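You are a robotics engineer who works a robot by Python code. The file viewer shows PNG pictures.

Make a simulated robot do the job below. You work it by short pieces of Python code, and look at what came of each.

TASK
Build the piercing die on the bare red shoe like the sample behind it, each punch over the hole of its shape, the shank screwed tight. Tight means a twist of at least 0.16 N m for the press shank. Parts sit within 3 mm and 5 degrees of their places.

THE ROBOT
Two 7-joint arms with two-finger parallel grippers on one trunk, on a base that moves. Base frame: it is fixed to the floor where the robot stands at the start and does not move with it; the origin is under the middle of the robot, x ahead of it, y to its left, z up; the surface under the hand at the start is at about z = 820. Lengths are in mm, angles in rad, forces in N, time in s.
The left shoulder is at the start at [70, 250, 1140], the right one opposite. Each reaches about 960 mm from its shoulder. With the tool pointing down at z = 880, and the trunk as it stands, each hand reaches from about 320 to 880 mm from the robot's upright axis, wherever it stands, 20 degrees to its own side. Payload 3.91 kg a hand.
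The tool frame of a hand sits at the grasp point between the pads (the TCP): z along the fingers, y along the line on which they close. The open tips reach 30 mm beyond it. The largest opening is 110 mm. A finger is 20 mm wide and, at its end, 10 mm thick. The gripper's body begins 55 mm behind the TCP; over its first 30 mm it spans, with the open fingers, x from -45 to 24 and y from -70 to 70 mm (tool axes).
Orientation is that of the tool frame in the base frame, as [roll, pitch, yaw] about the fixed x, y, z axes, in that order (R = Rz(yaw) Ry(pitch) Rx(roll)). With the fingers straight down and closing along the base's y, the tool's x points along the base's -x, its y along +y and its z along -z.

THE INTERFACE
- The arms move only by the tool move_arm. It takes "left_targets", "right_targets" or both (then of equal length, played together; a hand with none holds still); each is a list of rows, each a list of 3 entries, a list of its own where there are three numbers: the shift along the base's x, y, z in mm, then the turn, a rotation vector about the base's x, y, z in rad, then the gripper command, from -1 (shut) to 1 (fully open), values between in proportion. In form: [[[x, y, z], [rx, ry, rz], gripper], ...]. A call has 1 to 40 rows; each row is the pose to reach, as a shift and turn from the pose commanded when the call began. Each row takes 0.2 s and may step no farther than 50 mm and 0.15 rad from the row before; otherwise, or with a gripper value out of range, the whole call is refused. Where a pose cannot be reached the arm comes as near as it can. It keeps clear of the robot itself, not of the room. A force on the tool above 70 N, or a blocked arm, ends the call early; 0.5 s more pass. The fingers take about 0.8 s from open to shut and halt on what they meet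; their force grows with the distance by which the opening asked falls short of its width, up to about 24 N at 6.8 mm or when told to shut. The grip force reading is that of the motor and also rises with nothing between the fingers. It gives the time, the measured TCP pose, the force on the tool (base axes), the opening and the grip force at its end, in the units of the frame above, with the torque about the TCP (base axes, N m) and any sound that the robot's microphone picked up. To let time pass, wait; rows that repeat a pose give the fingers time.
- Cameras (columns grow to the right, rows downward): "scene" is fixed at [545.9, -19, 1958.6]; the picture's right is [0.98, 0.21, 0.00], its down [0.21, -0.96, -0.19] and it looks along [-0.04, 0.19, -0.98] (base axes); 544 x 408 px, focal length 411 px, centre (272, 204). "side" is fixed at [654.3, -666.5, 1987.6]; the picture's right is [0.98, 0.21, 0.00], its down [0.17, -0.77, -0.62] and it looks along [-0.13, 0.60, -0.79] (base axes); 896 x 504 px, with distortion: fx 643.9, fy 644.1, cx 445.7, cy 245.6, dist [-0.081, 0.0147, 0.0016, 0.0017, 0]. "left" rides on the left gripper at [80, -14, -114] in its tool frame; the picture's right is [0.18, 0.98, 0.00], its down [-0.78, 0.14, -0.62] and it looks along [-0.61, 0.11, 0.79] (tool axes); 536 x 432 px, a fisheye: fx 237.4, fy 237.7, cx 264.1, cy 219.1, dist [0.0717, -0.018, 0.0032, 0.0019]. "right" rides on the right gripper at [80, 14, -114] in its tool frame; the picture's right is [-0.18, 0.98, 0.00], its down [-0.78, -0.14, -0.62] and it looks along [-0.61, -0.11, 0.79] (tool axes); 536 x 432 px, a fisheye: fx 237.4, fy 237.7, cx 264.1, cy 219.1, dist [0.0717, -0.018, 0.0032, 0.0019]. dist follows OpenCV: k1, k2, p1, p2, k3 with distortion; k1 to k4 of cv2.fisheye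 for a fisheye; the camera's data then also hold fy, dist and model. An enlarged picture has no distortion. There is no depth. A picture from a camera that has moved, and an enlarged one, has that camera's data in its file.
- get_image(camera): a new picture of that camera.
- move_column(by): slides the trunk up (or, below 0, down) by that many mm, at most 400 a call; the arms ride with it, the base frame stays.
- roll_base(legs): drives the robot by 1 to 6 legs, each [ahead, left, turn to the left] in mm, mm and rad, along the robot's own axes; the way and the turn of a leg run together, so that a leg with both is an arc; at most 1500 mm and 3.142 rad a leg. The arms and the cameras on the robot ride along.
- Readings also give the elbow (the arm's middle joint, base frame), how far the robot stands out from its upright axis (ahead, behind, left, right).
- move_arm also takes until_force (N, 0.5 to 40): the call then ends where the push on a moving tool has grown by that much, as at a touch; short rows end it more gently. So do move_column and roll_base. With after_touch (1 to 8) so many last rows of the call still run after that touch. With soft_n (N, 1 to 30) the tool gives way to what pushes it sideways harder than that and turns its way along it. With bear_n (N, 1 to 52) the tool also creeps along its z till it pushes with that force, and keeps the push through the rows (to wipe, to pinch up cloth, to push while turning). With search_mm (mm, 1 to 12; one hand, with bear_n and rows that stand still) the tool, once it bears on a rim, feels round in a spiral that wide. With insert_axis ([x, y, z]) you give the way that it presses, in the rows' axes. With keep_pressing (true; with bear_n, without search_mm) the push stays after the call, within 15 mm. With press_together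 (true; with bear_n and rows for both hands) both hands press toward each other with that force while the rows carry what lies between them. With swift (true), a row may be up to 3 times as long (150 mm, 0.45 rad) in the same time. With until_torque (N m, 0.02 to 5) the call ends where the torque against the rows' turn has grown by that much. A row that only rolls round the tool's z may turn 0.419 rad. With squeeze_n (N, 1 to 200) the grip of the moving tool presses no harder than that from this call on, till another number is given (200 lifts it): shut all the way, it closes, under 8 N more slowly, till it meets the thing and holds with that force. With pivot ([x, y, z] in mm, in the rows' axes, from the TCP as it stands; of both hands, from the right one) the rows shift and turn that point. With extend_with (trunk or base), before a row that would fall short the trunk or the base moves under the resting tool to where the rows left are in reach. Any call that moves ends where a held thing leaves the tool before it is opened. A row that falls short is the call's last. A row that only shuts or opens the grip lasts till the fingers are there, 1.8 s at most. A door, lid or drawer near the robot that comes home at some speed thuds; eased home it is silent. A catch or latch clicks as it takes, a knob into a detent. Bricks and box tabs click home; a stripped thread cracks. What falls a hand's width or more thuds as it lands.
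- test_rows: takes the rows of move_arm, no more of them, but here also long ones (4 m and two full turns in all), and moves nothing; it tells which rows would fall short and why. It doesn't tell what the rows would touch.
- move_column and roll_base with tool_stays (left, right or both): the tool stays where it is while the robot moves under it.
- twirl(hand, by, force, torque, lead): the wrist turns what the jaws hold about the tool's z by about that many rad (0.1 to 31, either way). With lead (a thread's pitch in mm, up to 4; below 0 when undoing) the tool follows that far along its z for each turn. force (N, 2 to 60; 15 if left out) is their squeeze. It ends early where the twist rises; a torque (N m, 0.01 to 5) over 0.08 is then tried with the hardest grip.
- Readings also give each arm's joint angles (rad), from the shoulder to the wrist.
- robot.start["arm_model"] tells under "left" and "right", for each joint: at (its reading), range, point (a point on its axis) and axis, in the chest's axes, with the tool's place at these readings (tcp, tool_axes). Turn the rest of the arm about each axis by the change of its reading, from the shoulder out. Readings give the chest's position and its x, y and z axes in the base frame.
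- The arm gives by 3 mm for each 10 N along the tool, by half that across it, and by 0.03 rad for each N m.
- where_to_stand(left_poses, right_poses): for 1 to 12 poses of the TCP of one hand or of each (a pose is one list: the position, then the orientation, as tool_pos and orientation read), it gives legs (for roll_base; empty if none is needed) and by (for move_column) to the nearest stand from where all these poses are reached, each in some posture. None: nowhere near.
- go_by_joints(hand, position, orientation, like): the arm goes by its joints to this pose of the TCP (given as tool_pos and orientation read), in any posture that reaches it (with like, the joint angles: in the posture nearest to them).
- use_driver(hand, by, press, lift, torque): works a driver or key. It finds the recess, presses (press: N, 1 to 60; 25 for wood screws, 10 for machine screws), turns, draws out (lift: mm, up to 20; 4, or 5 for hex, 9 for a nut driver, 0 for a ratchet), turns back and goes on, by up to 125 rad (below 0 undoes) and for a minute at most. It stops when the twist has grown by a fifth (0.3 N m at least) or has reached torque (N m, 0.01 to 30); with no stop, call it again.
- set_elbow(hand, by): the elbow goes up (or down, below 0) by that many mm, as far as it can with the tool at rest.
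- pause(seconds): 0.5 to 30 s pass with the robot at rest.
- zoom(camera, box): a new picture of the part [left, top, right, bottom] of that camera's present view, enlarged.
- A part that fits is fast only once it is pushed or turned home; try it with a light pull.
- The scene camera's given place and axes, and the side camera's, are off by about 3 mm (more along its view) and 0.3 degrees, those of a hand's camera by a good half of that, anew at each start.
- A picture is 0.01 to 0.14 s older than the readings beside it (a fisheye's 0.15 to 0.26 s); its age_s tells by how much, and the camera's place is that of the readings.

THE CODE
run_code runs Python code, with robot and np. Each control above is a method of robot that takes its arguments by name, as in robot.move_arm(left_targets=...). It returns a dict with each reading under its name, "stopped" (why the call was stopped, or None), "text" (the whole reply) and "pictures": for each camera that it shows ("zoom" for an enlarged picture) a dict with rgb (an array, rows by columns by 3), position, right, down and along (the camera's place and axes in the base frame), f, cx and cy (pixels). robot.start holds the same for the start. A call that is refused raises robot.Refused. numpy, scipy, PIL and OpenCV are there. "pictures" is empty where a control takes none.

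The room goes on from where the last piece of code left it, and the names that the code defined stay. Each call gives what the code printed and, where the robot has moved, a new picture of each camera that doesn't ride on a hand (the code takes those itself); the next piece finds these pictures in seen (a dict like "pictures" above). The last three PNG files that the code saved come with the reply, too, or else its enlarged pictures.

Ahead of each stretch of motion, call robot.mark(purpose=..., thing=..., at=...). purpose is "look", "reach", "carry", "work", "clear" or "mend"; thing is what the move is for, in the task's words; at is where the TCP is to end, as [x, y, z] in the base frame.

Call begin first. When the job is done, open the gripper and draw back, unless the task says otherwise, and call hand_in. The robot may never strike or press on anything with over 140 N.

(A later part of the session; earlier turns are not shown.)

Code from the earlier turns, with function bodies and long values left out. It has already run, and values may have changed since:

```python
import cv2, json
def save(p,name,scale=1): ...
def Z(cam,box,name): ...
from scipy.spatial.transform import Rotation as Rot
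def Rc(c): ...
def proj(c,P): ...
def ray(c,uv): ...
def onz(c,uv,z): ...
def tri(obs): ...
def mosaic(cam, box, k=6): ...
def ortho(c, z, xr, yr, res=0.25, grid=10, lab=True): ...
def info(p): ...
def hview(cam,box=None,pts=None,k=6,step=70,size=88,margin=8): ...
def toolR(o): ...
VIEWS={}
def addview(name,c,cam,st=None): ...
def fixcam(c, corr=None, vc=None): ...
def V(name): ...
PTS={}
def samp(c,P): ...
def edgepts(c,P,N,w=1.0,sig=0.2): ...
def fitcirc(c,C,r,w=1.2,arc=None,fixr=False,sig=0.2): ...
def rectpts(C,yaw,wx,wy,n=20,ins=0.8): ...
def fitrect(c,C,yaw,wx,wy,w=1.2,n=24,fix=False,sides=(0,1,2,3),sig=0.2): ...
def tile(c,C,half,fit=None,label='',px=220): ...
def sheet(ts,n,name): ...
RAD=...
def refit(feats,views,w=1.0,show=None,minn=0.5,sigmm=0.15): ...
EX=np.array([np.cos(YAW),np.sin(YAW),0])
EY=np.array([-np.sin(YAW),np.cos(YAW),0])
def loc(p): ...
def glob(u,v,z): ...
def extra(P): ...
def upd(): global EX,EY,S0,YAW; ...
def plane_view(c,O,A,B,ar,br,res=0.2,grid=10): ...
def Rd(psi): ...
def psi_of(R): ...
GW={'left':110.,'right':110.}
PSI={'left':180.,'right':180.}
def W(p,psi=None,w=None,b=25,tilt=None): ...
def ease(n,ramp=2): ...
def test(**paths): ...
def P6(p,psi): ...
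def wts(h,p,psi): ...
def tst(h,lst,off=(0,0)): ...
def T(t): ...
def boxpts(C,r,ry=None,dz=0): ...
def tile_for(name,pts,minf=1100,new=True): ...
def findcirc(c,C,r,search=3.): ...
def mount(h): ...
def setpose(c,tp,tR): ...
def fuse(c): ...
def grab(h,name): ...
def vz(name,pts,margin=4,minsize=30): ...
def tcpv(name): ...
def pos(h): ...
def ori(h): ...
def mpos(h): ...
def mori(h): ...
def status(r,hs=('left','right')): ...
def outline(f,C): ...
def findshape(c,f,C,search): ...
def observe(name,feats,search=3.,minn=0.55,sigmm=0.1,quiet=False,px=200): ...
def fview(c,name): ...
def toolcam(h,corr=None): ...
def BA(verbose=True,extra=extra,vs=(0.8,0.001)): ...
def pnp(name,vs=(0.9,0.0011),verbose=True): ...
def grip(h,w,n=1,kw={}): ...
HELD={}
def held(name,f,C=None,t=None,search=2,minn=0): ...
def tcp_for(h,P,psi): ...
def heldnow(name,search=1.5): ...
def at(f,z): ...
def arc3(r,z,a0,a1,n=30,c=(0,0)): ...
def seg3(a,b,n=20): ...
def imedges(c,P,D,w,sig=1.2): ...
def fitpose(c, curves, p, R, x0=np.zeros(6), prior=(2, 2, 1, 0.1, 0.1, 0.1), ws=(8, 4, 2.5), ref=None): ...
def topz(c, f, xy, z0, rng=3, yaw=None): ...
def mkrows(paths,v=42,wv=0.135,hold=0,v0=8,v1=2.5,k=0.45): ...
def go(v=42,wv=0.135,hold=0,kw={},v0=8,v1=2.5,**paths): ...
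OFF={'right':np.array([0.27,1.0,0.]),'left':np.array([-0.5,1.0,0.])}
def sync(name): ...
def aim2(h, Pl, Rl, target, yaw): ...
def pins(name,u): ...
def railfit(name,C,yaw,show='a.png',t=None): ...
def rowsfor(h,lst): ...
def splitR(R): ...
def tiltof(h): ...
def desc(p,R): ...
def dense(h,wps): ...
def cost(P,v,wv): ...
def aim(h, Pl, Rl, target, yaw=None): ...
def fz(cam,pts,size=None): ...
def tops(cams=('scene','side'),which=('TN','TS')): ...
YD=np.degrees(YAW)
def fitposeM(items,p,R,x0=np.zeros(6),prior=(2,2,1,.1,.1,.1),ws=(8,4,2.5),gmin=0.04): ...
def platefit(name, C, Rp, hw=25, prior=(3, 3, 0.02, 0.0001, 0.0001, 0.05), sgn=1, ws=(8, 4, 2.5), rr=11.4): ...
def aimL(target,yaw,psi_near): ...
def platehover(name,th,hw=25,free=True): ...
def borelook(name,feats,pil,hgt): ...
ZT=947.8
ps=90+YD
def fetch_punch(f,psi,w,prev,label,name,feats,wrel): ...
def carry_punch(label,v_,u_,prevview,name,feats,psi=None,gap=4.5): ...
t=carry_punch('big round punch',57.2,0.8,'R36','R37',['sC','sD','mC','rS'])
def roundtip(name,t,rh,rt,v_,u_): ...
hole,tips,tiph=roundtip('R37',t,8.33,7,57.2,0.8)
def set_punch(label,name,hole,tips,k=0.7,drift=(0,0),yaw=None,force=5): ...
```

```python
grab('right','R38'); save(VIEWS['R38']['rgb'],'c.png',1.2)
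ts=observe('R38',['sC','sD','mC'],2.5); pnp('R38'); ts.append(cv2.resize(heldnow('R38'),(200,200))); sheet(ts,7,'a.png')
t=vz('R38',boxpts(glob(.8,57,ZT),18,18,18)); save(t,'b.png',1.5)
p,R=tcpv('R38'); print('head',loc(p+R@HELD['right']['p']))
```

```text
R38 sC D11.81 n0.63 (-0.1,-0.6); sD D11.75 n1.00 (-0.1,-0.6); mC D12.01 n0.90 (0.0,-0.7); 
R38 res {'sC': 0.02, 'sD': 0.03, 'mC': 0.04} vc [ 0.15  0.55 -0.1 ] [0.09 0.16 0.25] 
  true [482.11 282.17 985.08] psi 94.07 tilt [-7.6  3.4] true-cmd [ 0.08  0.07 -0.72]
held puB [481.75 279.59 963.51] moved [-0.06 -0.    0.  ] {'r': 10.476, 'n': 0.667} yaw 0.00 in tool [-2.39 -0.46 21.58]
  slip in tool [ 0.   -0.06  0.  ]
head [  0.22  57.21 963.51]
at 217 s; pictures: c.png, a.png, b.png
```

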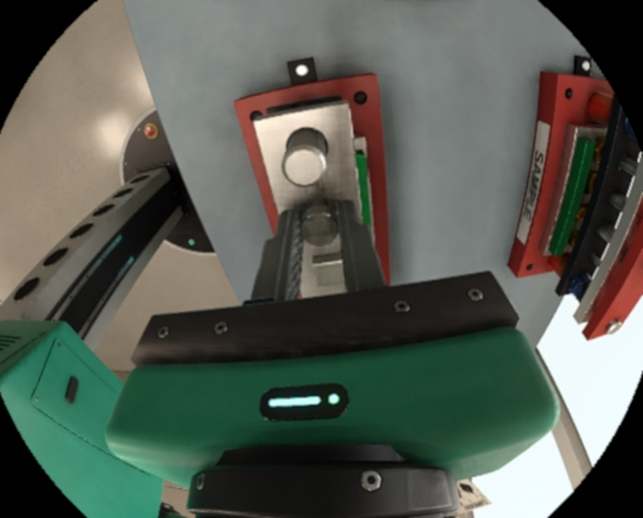

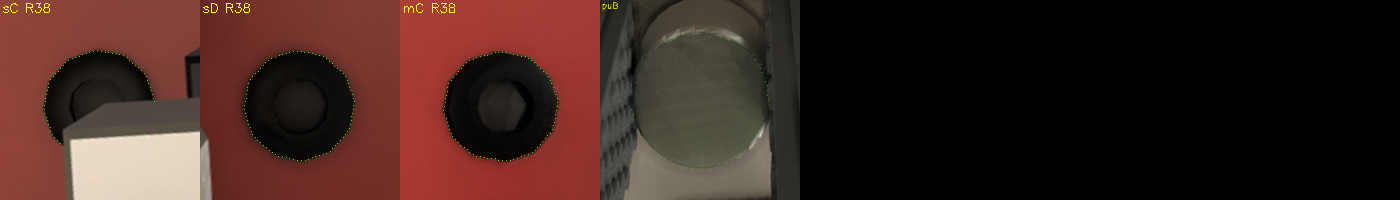

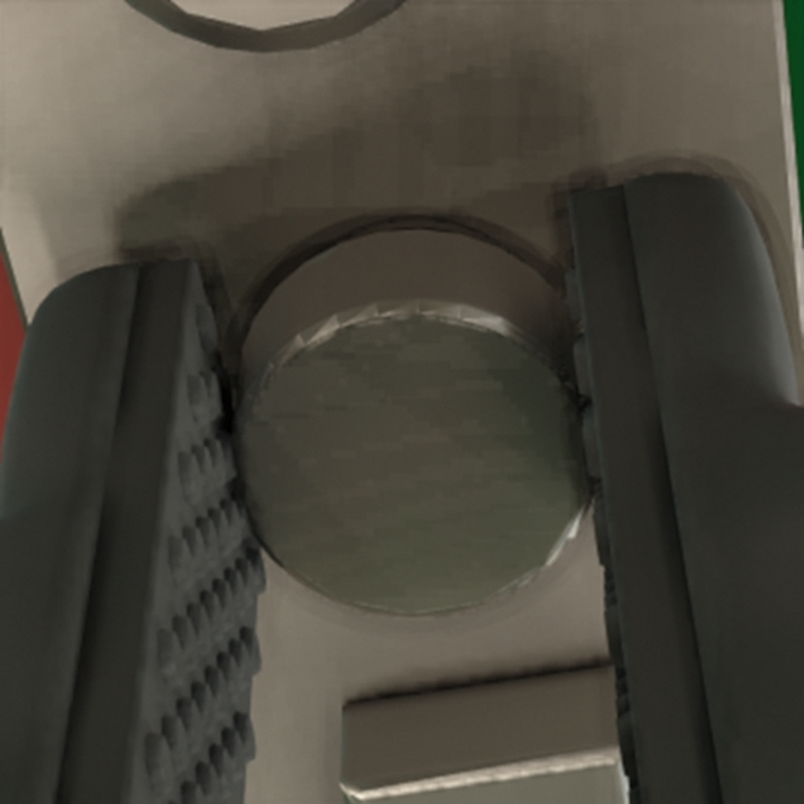

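```python
sync('R38'); p0=pos('right'); tl=tiltof('right'); b=p0+0.4*EX; b[2]=ZT+31.58+0.3
robot.mark(purpose='carry',thing='big round punch',at=b.tolist())
r=go(right=[W(p0+0.4*EX-[0,0,.5],None,0,.2,tl),W(b,PSI['right'],0,tilt=tl)],v=2,v0=1,v1=1.5,hold=1,kw=dict(until_force=10))
```

```text
OFF right [0.36 0.28]
t218.3 right [481.4 280.9 979.1] psi 94.14 tilt [-5.1  1.2] meas-cmd [-1.1 -1.3 -0.6] F [1.5, -0.2, -0.4] T [-0.03, -0.05, -0.02] w 21.3 gf 24.5 j67 [1.503, 0.068]
  > right joints allow a turn about the tool's z of: [2.967, -2.967]
at 218 s; pictures: scene, side
```

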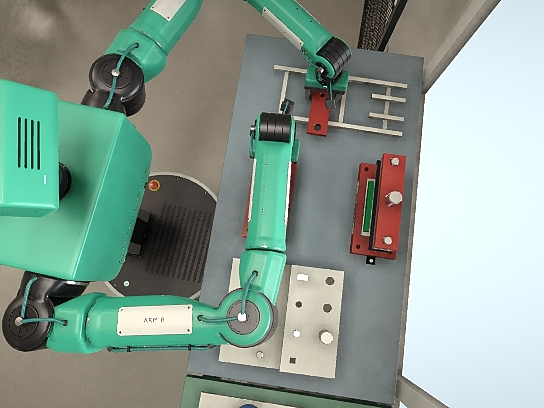

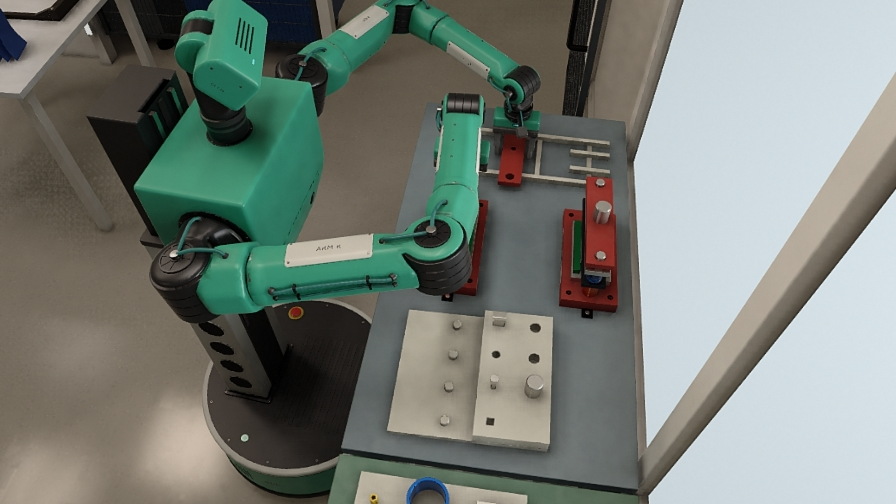

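```python
fetch_punch('puR',95.5,44,'big round punch','oblong punch','R39',['sA','sB','mA','pg1'],34)
```

```text
t218.8 right [481.3 283.6 979.6] psi 94.14 tilt [-8.2  2. ] meas-cmd [-1.2  1.4 -0.1] F [-0.1, 0.1, -0.1] T [0.0, 0.0, 0.01] w 33.9 gf 0.1 j67 [1.503, 0.066]
  > right joints allow a turn about the tool's z of: [2.967, -2.967]
t222.2 right [615.2  18.4 918.2] psi 95.57 tilt [-3.8 -2. ] meas-cmd [0.1 0.8 2. ] F [-0.1, 1.1, -0.1] T [-0.03, 0.01, -0.01] w 44.2 gf 0.0 j67 [1.464, -0.365]
  > right joints allow a turn about the tool's z of: [3.316, -2.618]
t223.0 right [614.9  20.  917.2] psi 95.63 tilt [-4.9 -1.1] meas-cmd [-0.2  2.4  1. ] F [0.2, 0.7, 1.1] T [0.01, 0.02, 0.04] w 27.5 gf 24.0 j67 [1.466, -0.363]
  > right joints allow a turn about the tool's z of: [3.316, -2.618]
R39 sA D11.36 n0.31 (2.8,-1.1) REJ; sB D11.87 n1.00 (0.5,0.2); mA D11.93 n0.99 (0.2,0.3); pg1 D14.91 n0.84 (0.6,0.3); 
R39 res {'sB': 0.01, 'mA': 0.01, 'pg1': 0.07} vc [-0.45 -0.26  0.21] [ 0.14 -0.1  -0.36] 
  true [614.97  19.   916.97] psi 95.51 tilt [-5.1 -0.7] true-cmd [-0.17  1.36  0.77]
held puR [614.86  16.47 896.  ] moved [-0.52 -0.5   0.  ] {'wx': 27.304, 'wy': 14.314, 'n': 0.896} yaw 5.68 in tool [-2.41 -0.36 20.98]
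at 223 s; pictures: scene, side, c.png, b.png, a.png
```

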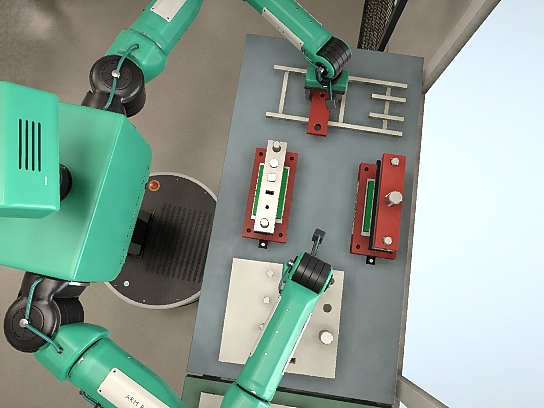

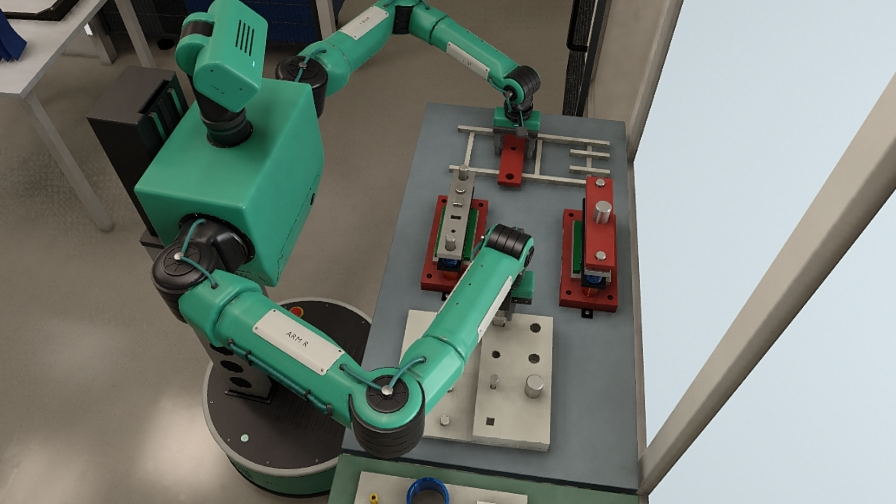

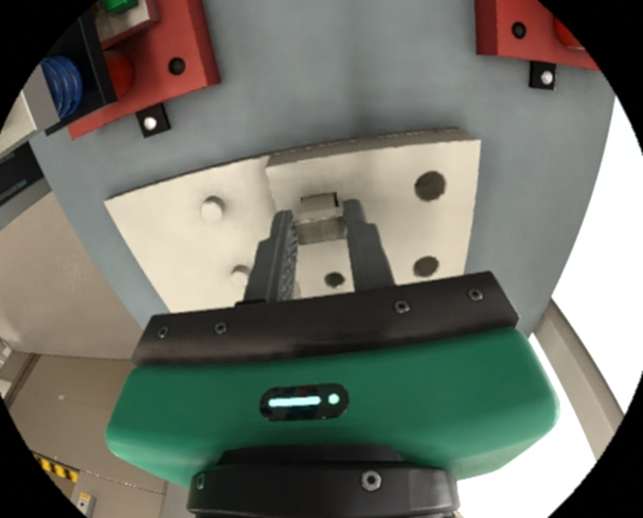

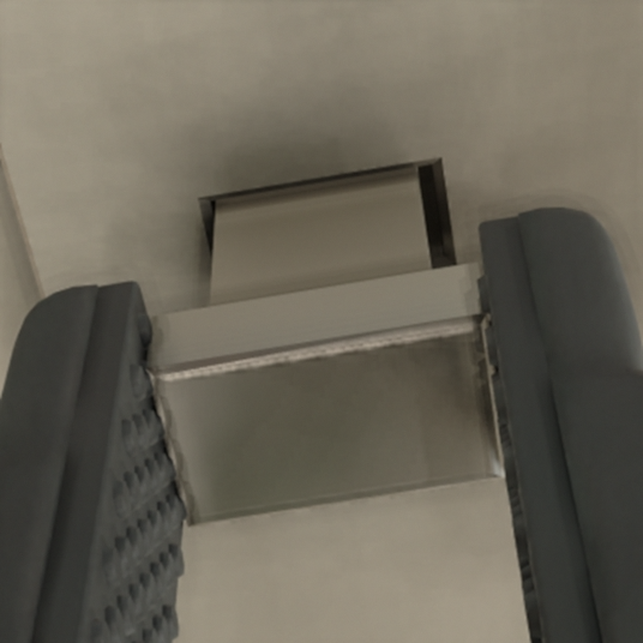

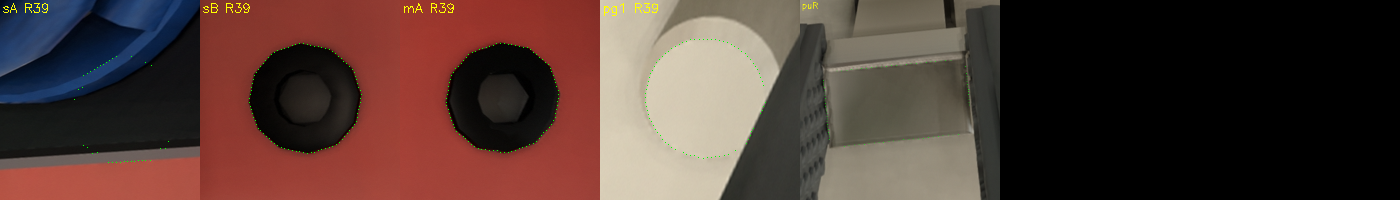

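```python
t=carry_punch('oblong punch',-18.8,0.5,'R39','R40',['sC','sD','mC','mA'],psi=90+YD)
c=T(t); p,R=tcpv('R40'); tiph=p+R@(HELD['right']['p']+[0,0,64]); print('tip from head',loc(tiph))
a=plane_view(c,glob(0,0,ZT),EX,EY,(-16,16),(-27,-9),0.04,2); b=plane_view(c,glob(0,0,tiph[2]+.3),EX,EY,(-16,16),(-27,-9),0.04,2); save(np.hstack([a,b]),'d.png')
```

```text
OFF right [0.19 1.64]
t226.5 right [ 487.6  206.5 1035.5] psi 93.79 tilt [-0.2  2.6] meas-cmd [ 0.5 -0.9 -1.8] F [0.5, 1.1, -0.4] T [0.02, 0.01, 0.01] w 27.5 gf 24.2 j67 [1.559, 0.07]
  > right joints allow a turn about the tool's z of: [3.491, -2.967]
R40 sC D11.71 n0.63 (0.2,-0.3); sD D11.73 n1.00 (0.1,-0.3); mC D11.53 n0.84 (-0.4,-0.3); mA D11.89 n0.93 (-0.2,-0.1); 
R40 res {'sC': 0.03, 'sD': 0.04, 'mC': 0.1, 'mA': 0.09} vc [-0.11  0.17  0.43] [ 0.38 -0.05  0.06] 
  true [ 487.02  205.95 1036.11] psi 93.71 tilt [-1.4  2.2] true-cmd [-0.06 -1.5  -1.17]
held puR [ 486.22  203.69 1015.13] moved [-0.55  0.2   0.  ] {'wx': 27.171, 'wy': 14.938, 'n': 0.885} yaw 4.02 in tool [-2.17 -0.89 20.98]
  slip in tool [ 0.23 -0.53  0.  ]
tip from head [ -0.62 -18.9  951.13]
at 227 s; pictures: scene, side, a.png, b.png, d.png
```

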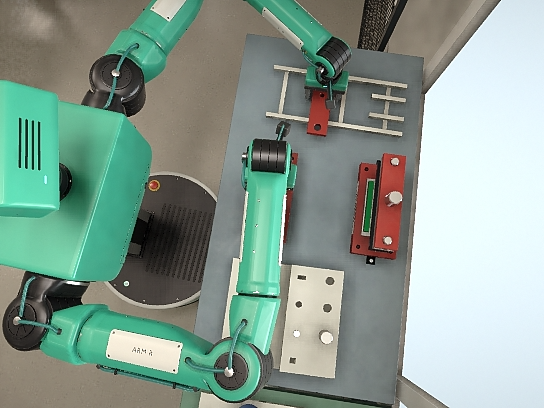

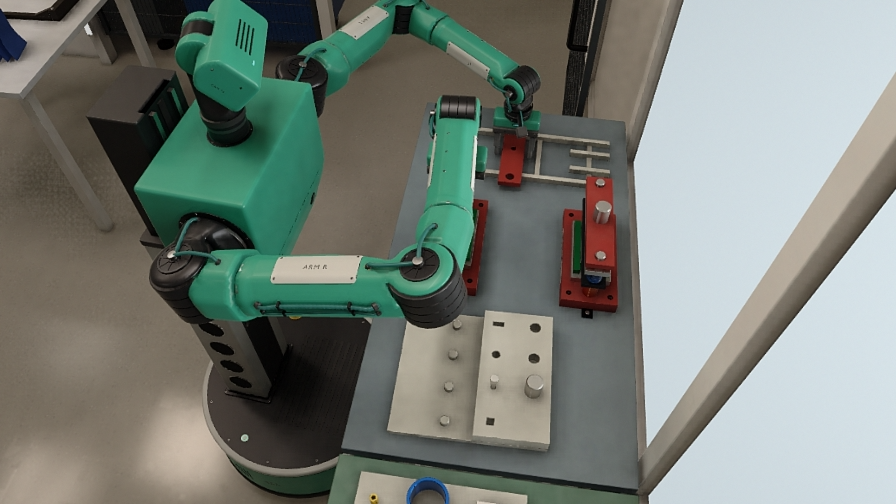

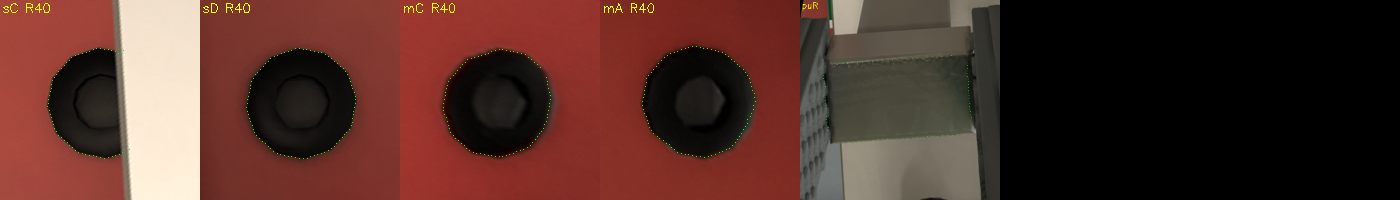

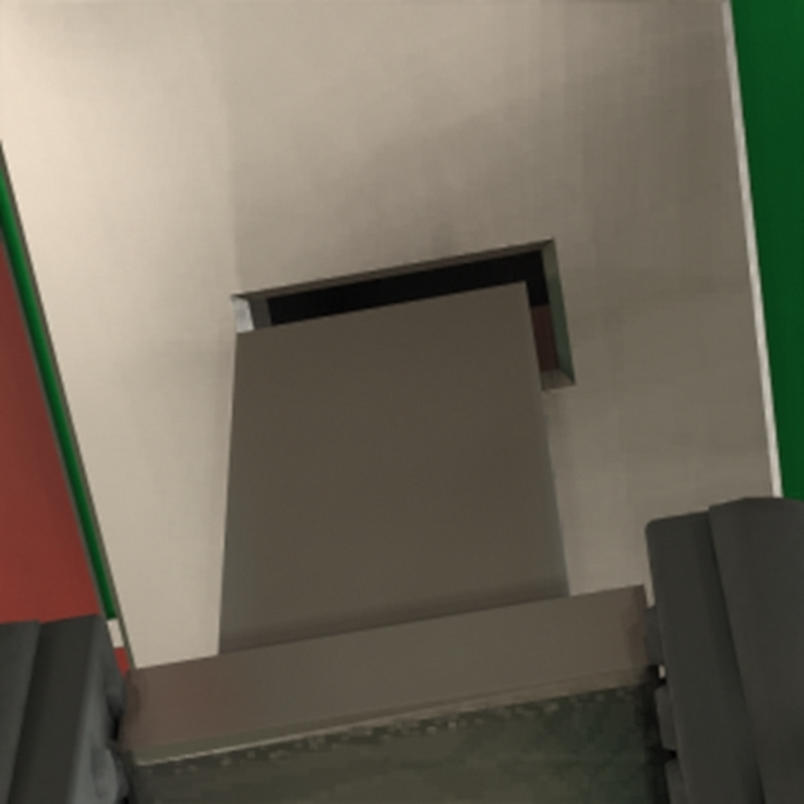

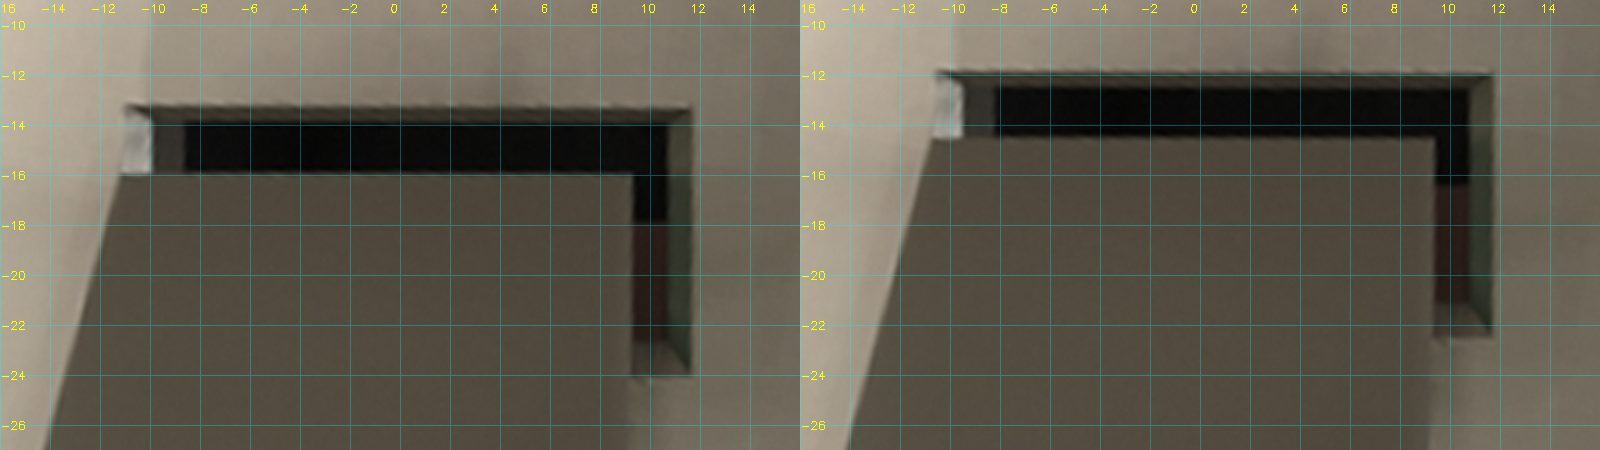

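```python
print(HELD, GW, PSI)
print(pos('right'), pos('left'))
```

```text
{'right': {'f': 'puR', 'p': array([-2.17, -0.89, 20.98]), 'R': array([[ 0.01,  1.  , -0.  ],
       [ 1.  , -0.01, -0.  ],
       [-0.  , -0.  , -1.  ]]), 'tile': {'position': array([ 496.18,  286.62, 1149.52]), 'right': array([ 0.99, -0.11, -0.  ]), 'down': array([-0.09, -0.78,  0.62]), 'along': array([-0.07, -0.61, -0.79]), 'f': 1999.5, 'cx': 251.8, 'cy': 496.7, 'age_s': 0.162, 'rgb': array([[[131,  63,  54],
        [132,  65,  54],
        [131,  65,  54],
        ...,
        [ 10,  64,  25],
        [  9,  63,  24],
        [  8,  62,  23]],

       [[130,  62,  52],
        [131,  64,  53],
        [130,  64,  53],
        ...,
        [ 10,  65,  25],
        [ 10,  65,  25],
        [  8,  63,  23]],

       [[129,  62,  51],
        [128,  61,  50],
        [129,  62,  52],
        ...,
        [ 10,  66,  26],
        [ 10,  65,  25],
        [ 10,  65,  26]],

       ...,

       [[ 50,  52,  46],
        [ 54,  55,  50],
        [ 57,  59,  54],
        ...,
        [ 48,  48,  42],
        [ 49,  49,  42],
        [ 50,  50,  43]],

       [[ 51,  54,  47],
        [ 52,  54,  48],
        [ 56,  58,  53],
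        ...,
        [ 50,  49,  43],
        [ 51,  50,  44],
        [ 50,  49,  43]],

       [[ 53,  55,  47],
        [ 54,  56,  50],
        [ 58,  59,  54],
        ...,
        [ 50,  49,  43],
        [ 49,  48,  42],
        [ 49,  48,  42]]], shape=(536, 536, 3), dtype=uint8), 'cam': 'right', 'view': 'R40', 'tp': array([ 487.12,  205.78, 1035.68]), 'tR': array([[-0.06,  1.  , -0.  ],
       [ 1.  ,  0.06, -0.  ],
       [-0.  , -0.  , -1.  ]])}}, 'left': {'f': 'plate', 'p': array([ 0.69, -0.15, 13.09]), 'R': array([[ 0.  ,  1.  ,  0.  ],
       [ 1.  , -0.  , -0.01],
       [-0.01,  0.  , -1.  ]]), 't1': {'position': array([ 505.05,  144.07, 1126.12]), 'right': array([-0.97, -0.24,  0.  ]), 'down': array([-0.19,  0.77,  0.61]), 'along': array([-0.15,  0.6 , -0.79]), 'f': 574.8, 'cx': 143.4, 'cy': 750.4, 'age_s': 0.188, 'rgb': array([[[ 94, 100, 105],
        [ 93,  98, 104],
        [ 94, 100, 104],
        ...,
        [ 93, 100, 101],
        [ 95, 100, 103],
        [ 96, 101, 103]],

       [[ 93,  98, 103],
        [ 90,  95, 100],
        [ 92,  98, 103],
        ...,
        [ 93,  99, 101],
        [ 94,  99, 102],
        [ 94,  99, 102]],

       [[ 94, 100, 104],
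        [ 93,  99, 103],
        [ 94, 100, 104],
        ...,
        [ 93,  99, 101],
        [ 94, 100, 103],
        [ 94,  99, 102]],

       ...,

       [[ 61,  68,  67],
        [ 58,  64,  64],
        [ 58,  64,  64],
        ...,
        [ 72,  64,  61],
        [ 72,  65,  61],
        [ 71,  63,  59]],

       [[ 62,  69,  69],
        [ 58,  65,  66],
        [ 58,  64,  65],
        ...,
        [ 72,  65,  61],
        [ 73,  65,  61],
        [ 70,  63,  58]],

       [[ 63,  71,  71],
        [ 59,  65,  66],
        [ 56,  62,  63],
        ...,
        [ 72,  64,  59],
        [ 72,  64,  61],
        [ 71,  64,  60]]], shape=(536, 536, 3), dtype=uint8), 'cam': 'left', 'view': 'L15', 'tp': array([ 485.25,  222.83, 1012.18]), 'tR': array([[ 0.07, -1.  , -0.  ],
       [-1.  , -0.07, -0.  ],
       [ 0.  ,  0.  , -1.  ]])}, 't2': {'position': array([ 505.05,  144.07, 1126.12]), 'right': array([-0.97, -0.24,  0.  ]), 'down': array([-0.19,  0.77,  0.61]), 'along': array([-0.15,  0.6 , -0.79]), 'f': 1007.5, 'cx': 221.1, 'cy': 431.7, 'age_s': 0.188, 'rgb': array([[[109,  46,  42],
        [108,  46,  42],
        [108,  47,  42],
        ...,
        [114, 120, 124],
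        [114, 121, 125],
        [113, 120, 123]],

       [[111,  47,  43],
        [109,  46,  42],
        [108,  46,  41],
        ...,
        [114, 120, 123],
        [115, 121, 124],
        [112, 118, 121]],

       [[113,  48,  44],
        [111,  47,  41],
        [108,  45,  39],
        ...,
        [112, 118, 121],
        [111, 117, 120],
        [111, 117, 119]],

       ...,

       [[ 30,  36,  32],
        [ 28,  33,  31],
        [ 16,  19,  18],
        ...,
        [ 65,  69,  65],
        [ 65,  68,  65],
        [ 65,  67,  64]],

       [[ 26,  31,  28],
        [ 23,  27,  25],
        [ 14,  18,  16],
        ...,
        [ 65,  69,  65],
        [ 64,  67,  64],
        [ 64,  66,  63]],

       [[ 12,  16,  13],
        [ 13,  17,  14],
        [ 13,  17,  15],
        ...,
        [ 64,  69,  65],
        [ 66,  69,  66],
        [ 64,  67,  64]]], shape=(536, 536, 3), dtype=uint8), 'cam': 'left', 'view': 'L15', 'tp': array([ 485.25,  222.83, 1012.18]), 'tR': array([[ 0.07, -1.  , -0.  ],
       [-1.  , -0.07, -0.  ],
       [ 0.  ,  0.  , -1.  ]])}}} {'left': np.float64(74.0), 'right': np.float64(0.0)} {'left': np.float64(273.3), 'right': np.float64(93.89926137534322)}
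[ 487.07  207.45 1037.28] [568.95 541.6  862.6 ]
at 227 s; pictures: none, as the robot has not moved
```

```python
r=set_punch('oblong punch','R40',glob(0.35,-18.6,ZT),glob(-0.65,-18.5,951.4),force=8)
print(loc(pos('right')))
```

```text
OFF right [0.13 0.14]
lean in tool mrad [12.11  6.21 -0.  ]
[ 0.08  0.17 -1.4 ] 93.7113995440114 (np.float64(-0.0037918153238746246), np.float64(-0.008739034853060643))
t229.7 right [487.4 206.1 979.5] psi 93.85 tilt [ -3.3 -10.8] meas-cmd [ 0.5 -0.   0.4] F [-0.9, -2.1, -0.5] T [-0.12, 0.05, 0.03] w 27.5 gf 24.2 j67 [1.492, 0.091]
  > right joints allow a turn about the tool's z of: [2.967, -2.967]
[  0.41 -16.46 979.08]
at 230 s; pictures: scene, side
```

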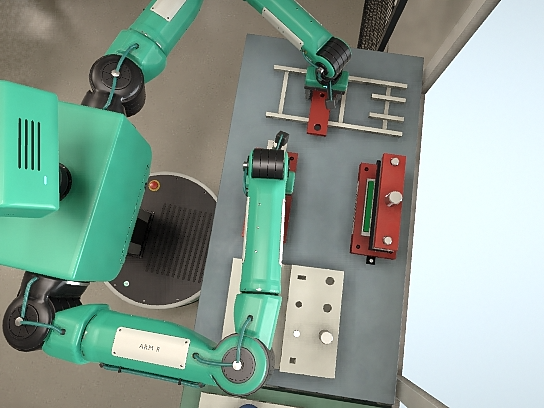

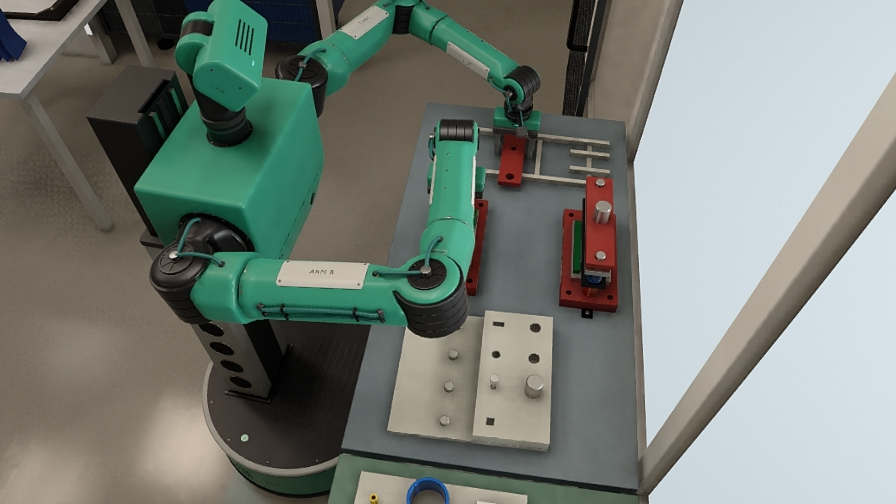

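```python
fetch_punch('puS',ps,32,'oblong punch','small round punch','R41',['pg1','pg2','shank','pg3'],40)
```

```text
t230.3 right [486.6 207.1 979.7] psi 93.68 tilt [ -1.9 -16.8] meas-cmd [-0.3  1.   0.6] F [-0.3, 0.3, -0.4] T [-0.02, -0.02, 0.04] w 40.8 gf 0.0 j67 [1.491, 0.094]
  > right joints allow a turn about the tool's z of: [2.967, -2.967]
t234.0 right [ 627.7 -123.8  916.9] psi 94.14 tilt [ 2.3 -3.4] meas-cmd [ 0.3 -1.4  0.7] F [-0.6, -0.8, -0.5] T [0.0, 0.0, 0.01] w 32.2 gf 0.1 j67 [1.466, -0.567]
  > right joints allow a turn about the tool's z of: [3.491, -2.269]
t234.7 right [ 627.8 -123.3  917. ] psi 94.14 tilt [ 0.1 -1.6] meas-cmd [ 0.4 -0.9  0.8] F [0.1, 0.1, -0.1] T [0.0, -0.02, 0.01] w 14.4 gf 24.5 j67 [1.468, -0.567]
  > right joints allow a turn about the tool's z of: [3.491, -2.269]
R41 pg1 D14.98 n1.00 (-0.2,-0.5); pg2 D14.95 n0.90 (-0.2,-0.6); shank D28.50 n0.79 (0.7,-0.8); pg3 D14.94 n0.83 (-0.0,-0.6); 
R41 res {'pg1': 0.13, 'pg2': 0.03, 'shank': 0.14, 'pg3': 0.18} vc [-0.19  0.34 -0.67] [-0.38  0.11  0.02] 
  true [ 627.51 -122.08  916.29] psi 94.16 tilt [-0.7 -1.5] true-cmd [0.13 0.29 0.09]
held puS [ 627.38 -122.94  896.  ] moved [-0.47 -0.03  0.  ] {'r': 7.356, 'n': 0.733} yaw 0.00 in tool [-0.83 -0.22 20.29]
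at 235 s; pictures: scene, side, c.png, b.png, a.png
```

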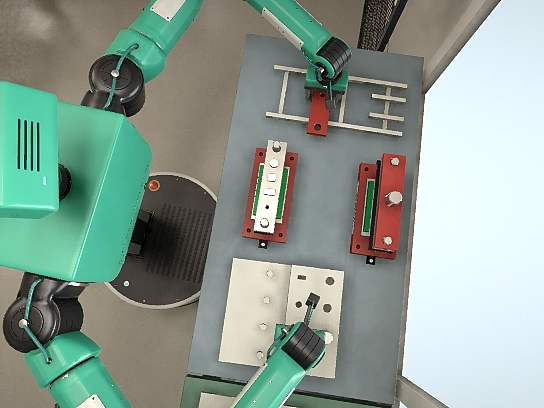

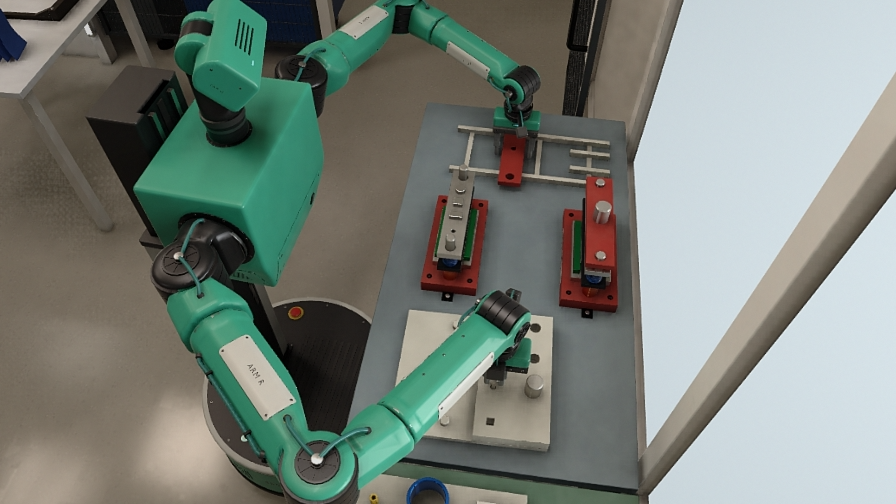

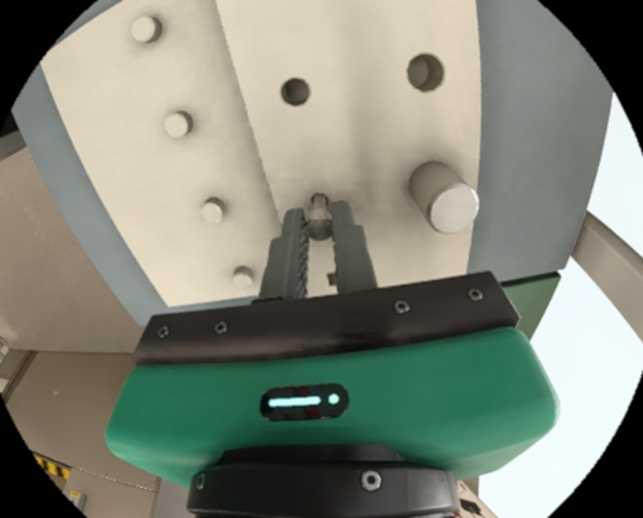

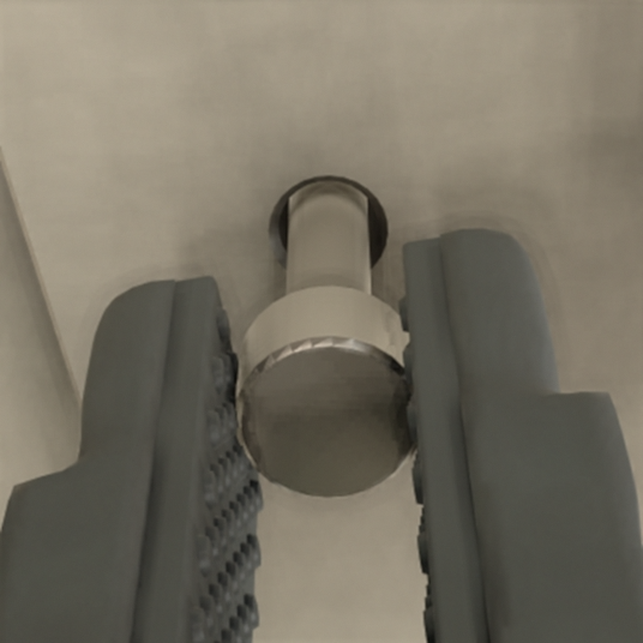

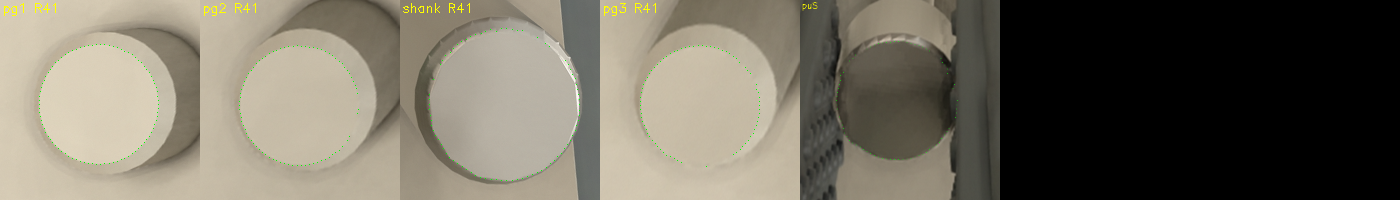

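```python
t=carry_punch('small round punch',-56.7,0.1,'R41','R42',['sC','sD','mA','mC'])
hole,tips,tiph=roundtip('R42',t,5.35,4,-56.7,0.1)
```

```text
OFF right [0.26 0.43]
t238.6 right [ 488.5  168.3 1037. ] psi 93.85 tilt [ 6.1 -1.2] meas-cmd [-0.8  1.5  0.4] F [0.3, -0.3, 0.0] T [0.0, 0.01, 0.02] w 14.4 gf 24.4 j67 [1.529, 0.058]
  > right joints allow a turn about the tool's z of: [3.665, -2.967]
R42 sC D11.95 n0.40 (-0.1,-0.1) REJ; sD none; mA D11.97 n0.97 (0.5,-0.8); mC D11.73 n0.90 (0.4,-0.1); 
R42 res {'mA': 0.07, 'mC': 0.04} vc [ 0.21  0.38 -0.75] [0.15 0.21 0.03] 
  true [ 489.22  167.99 1036.6 ] psi 93.81 tilt [ 5.1 -1.3] true-cmd [-0.08  1.17  0.01]
held puS [ 488.91  167.12 1016.3 ] moved [-0.17 -0.13  0.  ] {'r': 7.467, 'n': 0.611} yaw 0.00 in tool [-0.95 -0.4  20.29]
  slip in tool [-0.12 -0.18 -0.  ]
tip from head [ -0.18 -55.17 952.3 ]
hole [  0.16 -56.64 947.8 ] 0.9714285714285714 tip seen [  0.37 -54.96 952.6 ] 0.8857142857142857
at 239 s; pictures: scene, side, a.png, b.png, d.png
```

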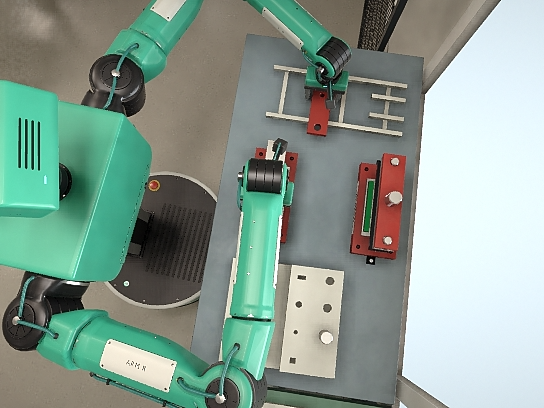

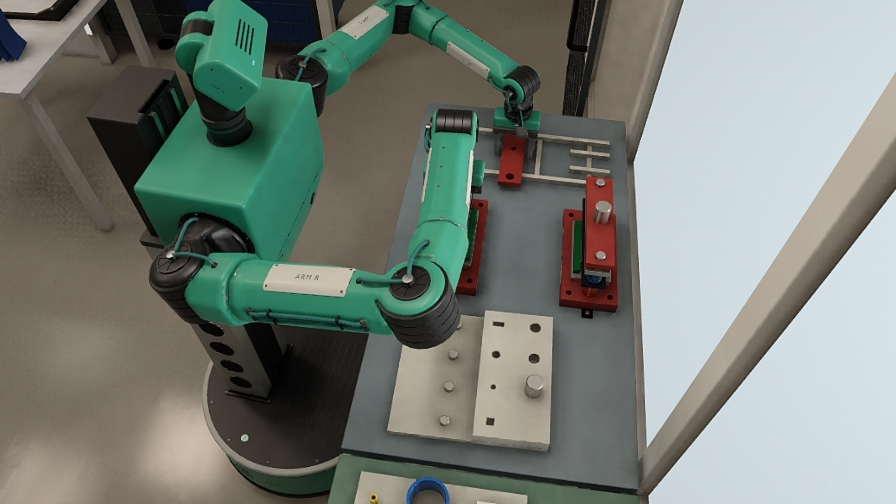

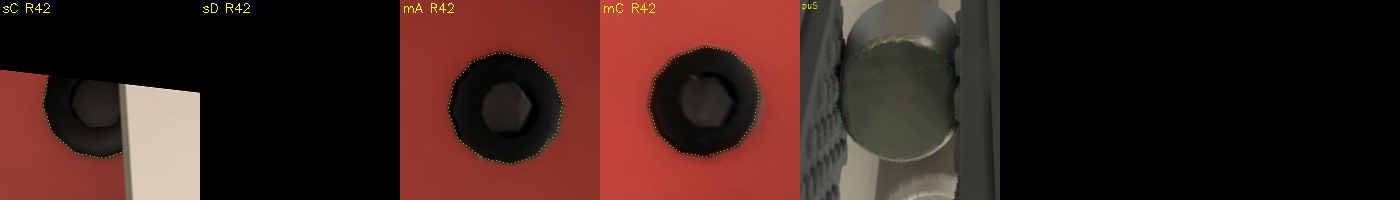

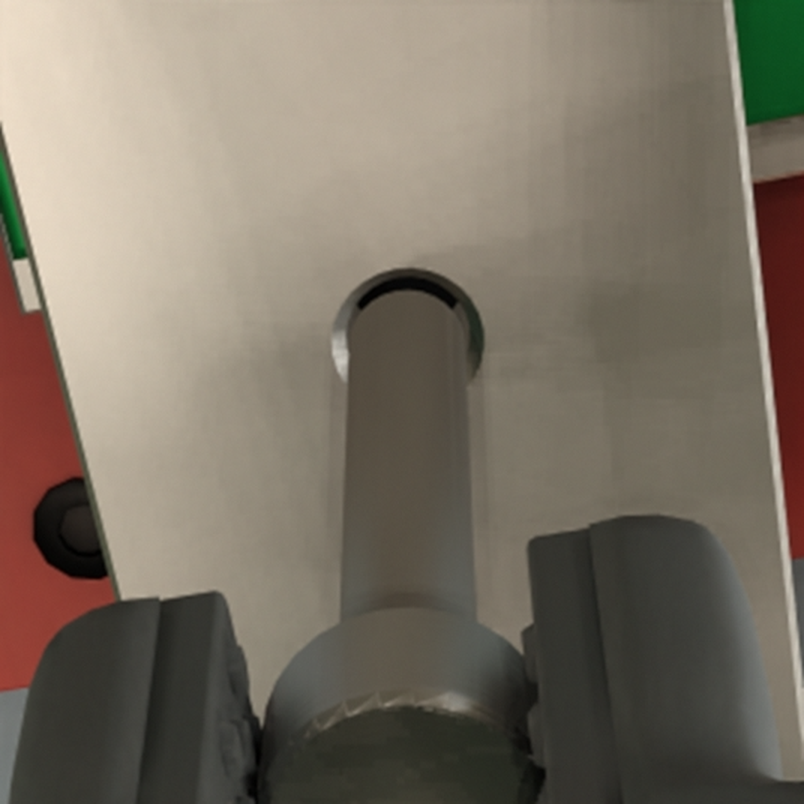

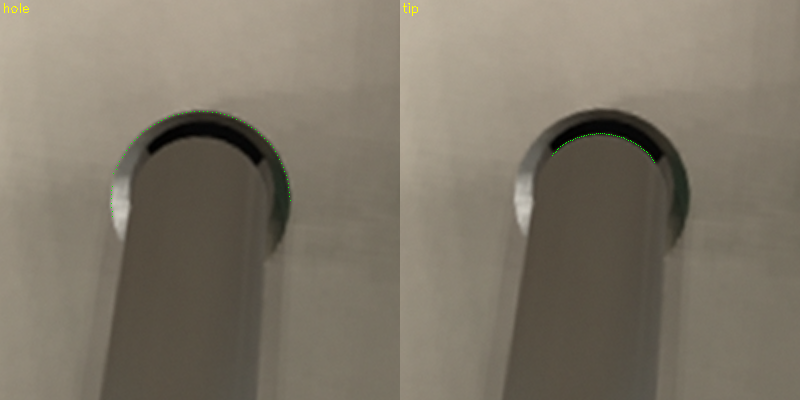

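```python
r=set_punch('small round punch','R42',hole,tips,force=6)
print(loc(pos('right')))
```

```text
OFF right [0.18 1.6 ]
lean in tool mrad [-4.65  3.35  0.  ]
[ 0.28 -1.05 -2.61] 93.81269303530553 (np.float64(-0.0025594552379513127), np.float64(0.0030916001368956076))
t242.0 right [489.7 165.9 979. ] psi 93.91 tilt [0.7 4.7] meas-cmd [ 0.4 -1.   0.4] F [0.5, -0.4, 0.3] T [0.0, 0.0, 0.03] w 14.4 gf 23.2 j67 [1.468, 0.073]
  > right joints allow a turn about the tool's z of: [2.967, -2.967]
[  0.14 -55.71 978.6 ]
at 242 s; pictures: scene, side
```

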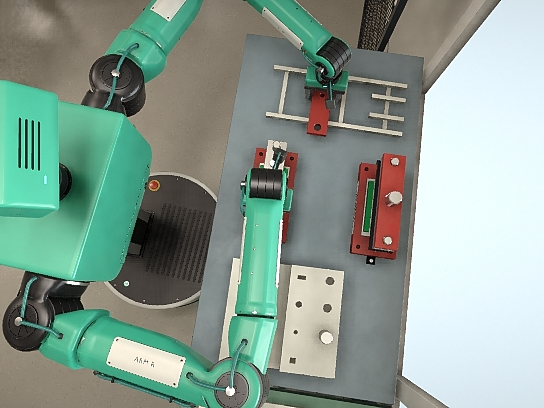

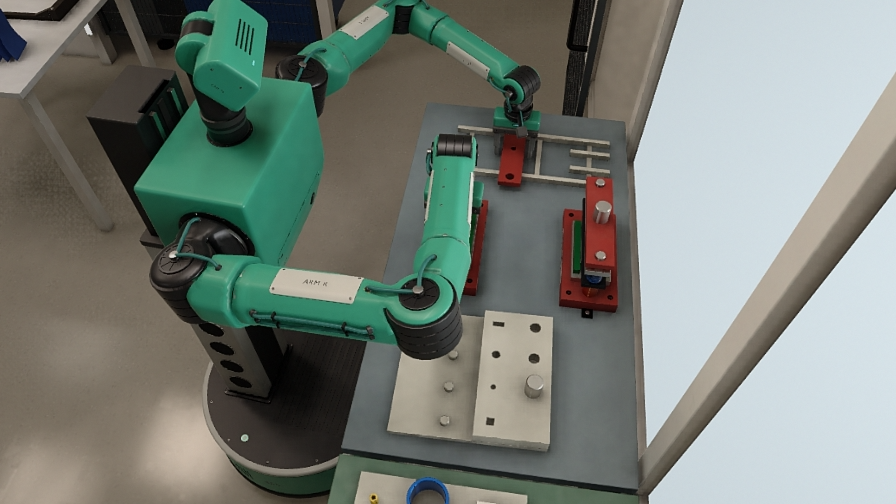

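```python
p0=pos('right')
robot.mark(purpose='clear',thing='small round punch',at=(p0+[0,0,55]).tolist())
r=grip('right',30)
print(PTS['shank'], OFF)
G=at('shank',898.5-3.5); G[:2]+=np.array([-0.3,-0.5])
pr=[W(p0+[0,0,58],PSI['right'],30,22,(0,0)),W([590,60,1030],ps,50,60),W(G+[0,0,65],ps,50,28),W(G,ps,50)]
robot.mark(purpose='reach',thing='press shank',at=G.tolist())
r=go(right=pr,v1=3,hold=2)
grab('right','R43'); save(VIEWS['R43']['rgb'],'c.png',1.2)
ts=observe('R43',['pg1','pg2','shank','pg3'],2.5); pnp('R43'); t=vz('R43',boxpts(at('shank',898.5),26,26,-38)); save(t,'b.png',1.2)
grab('left','L16'); save(VIEWS['L16']['rgb'],'a.png',1.2)
```

```text
t242.6 right [490.  165.6 979.1] psi 93.91 tilt [-0.4  5.6] meas-cmd [ 0.7 -1.3  0.5] F [0.2, -0.3, -0.1] T [0.04, 0.02, -0.02] w 29.6 gf 0.0 j67 [1.47, 0.072]
  > right joints allow a turn about the tool's z of: [2.967, -2.967]
[ 702.62 -115.86  898.97] {'right': array([0.18, 1.6 , 0.  ]), 'left': array([-0.98, -1.11,  0.  ])}
t246.5 right [ 702.4 -117.8  895.3] psi 94.14 tilt [ 3.2 -2.4] meas-cmd [ 0.1 -1.4  0.3] F [0.1, -0.9, 0.1] T [-0.02, 0.0, -0.02] w 49.9 gf 0.1 j67 [1.417, -0.723]
  > right joints allow a turn about the tool's z of: [3.665, -2.269]
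R43 pg1 D14.98 n1.00 (-0.6,-0.3); pg2 D14.99 n1.00 (-0.5,-0.5); shank D28.19 n0.86 (-0.1,-1.3); pg3 D17.69 n0.59 (1.2,1.0) REJ; 
R43 res {'pg1': 0.06, 'pg2': 0.13, 'shank': 0.27} vc [-0.01  0.43 -0.76] [-0.3   0.55  0.84] 
  true [ 702.74 -117.76  894.28] psi 94.10 tilt [ 3.2 -2.2] true-cmd [ 0.42 -1.41 -0.72]
at 247 s; pictures: scene, side, c.png, b.png, a.png
```

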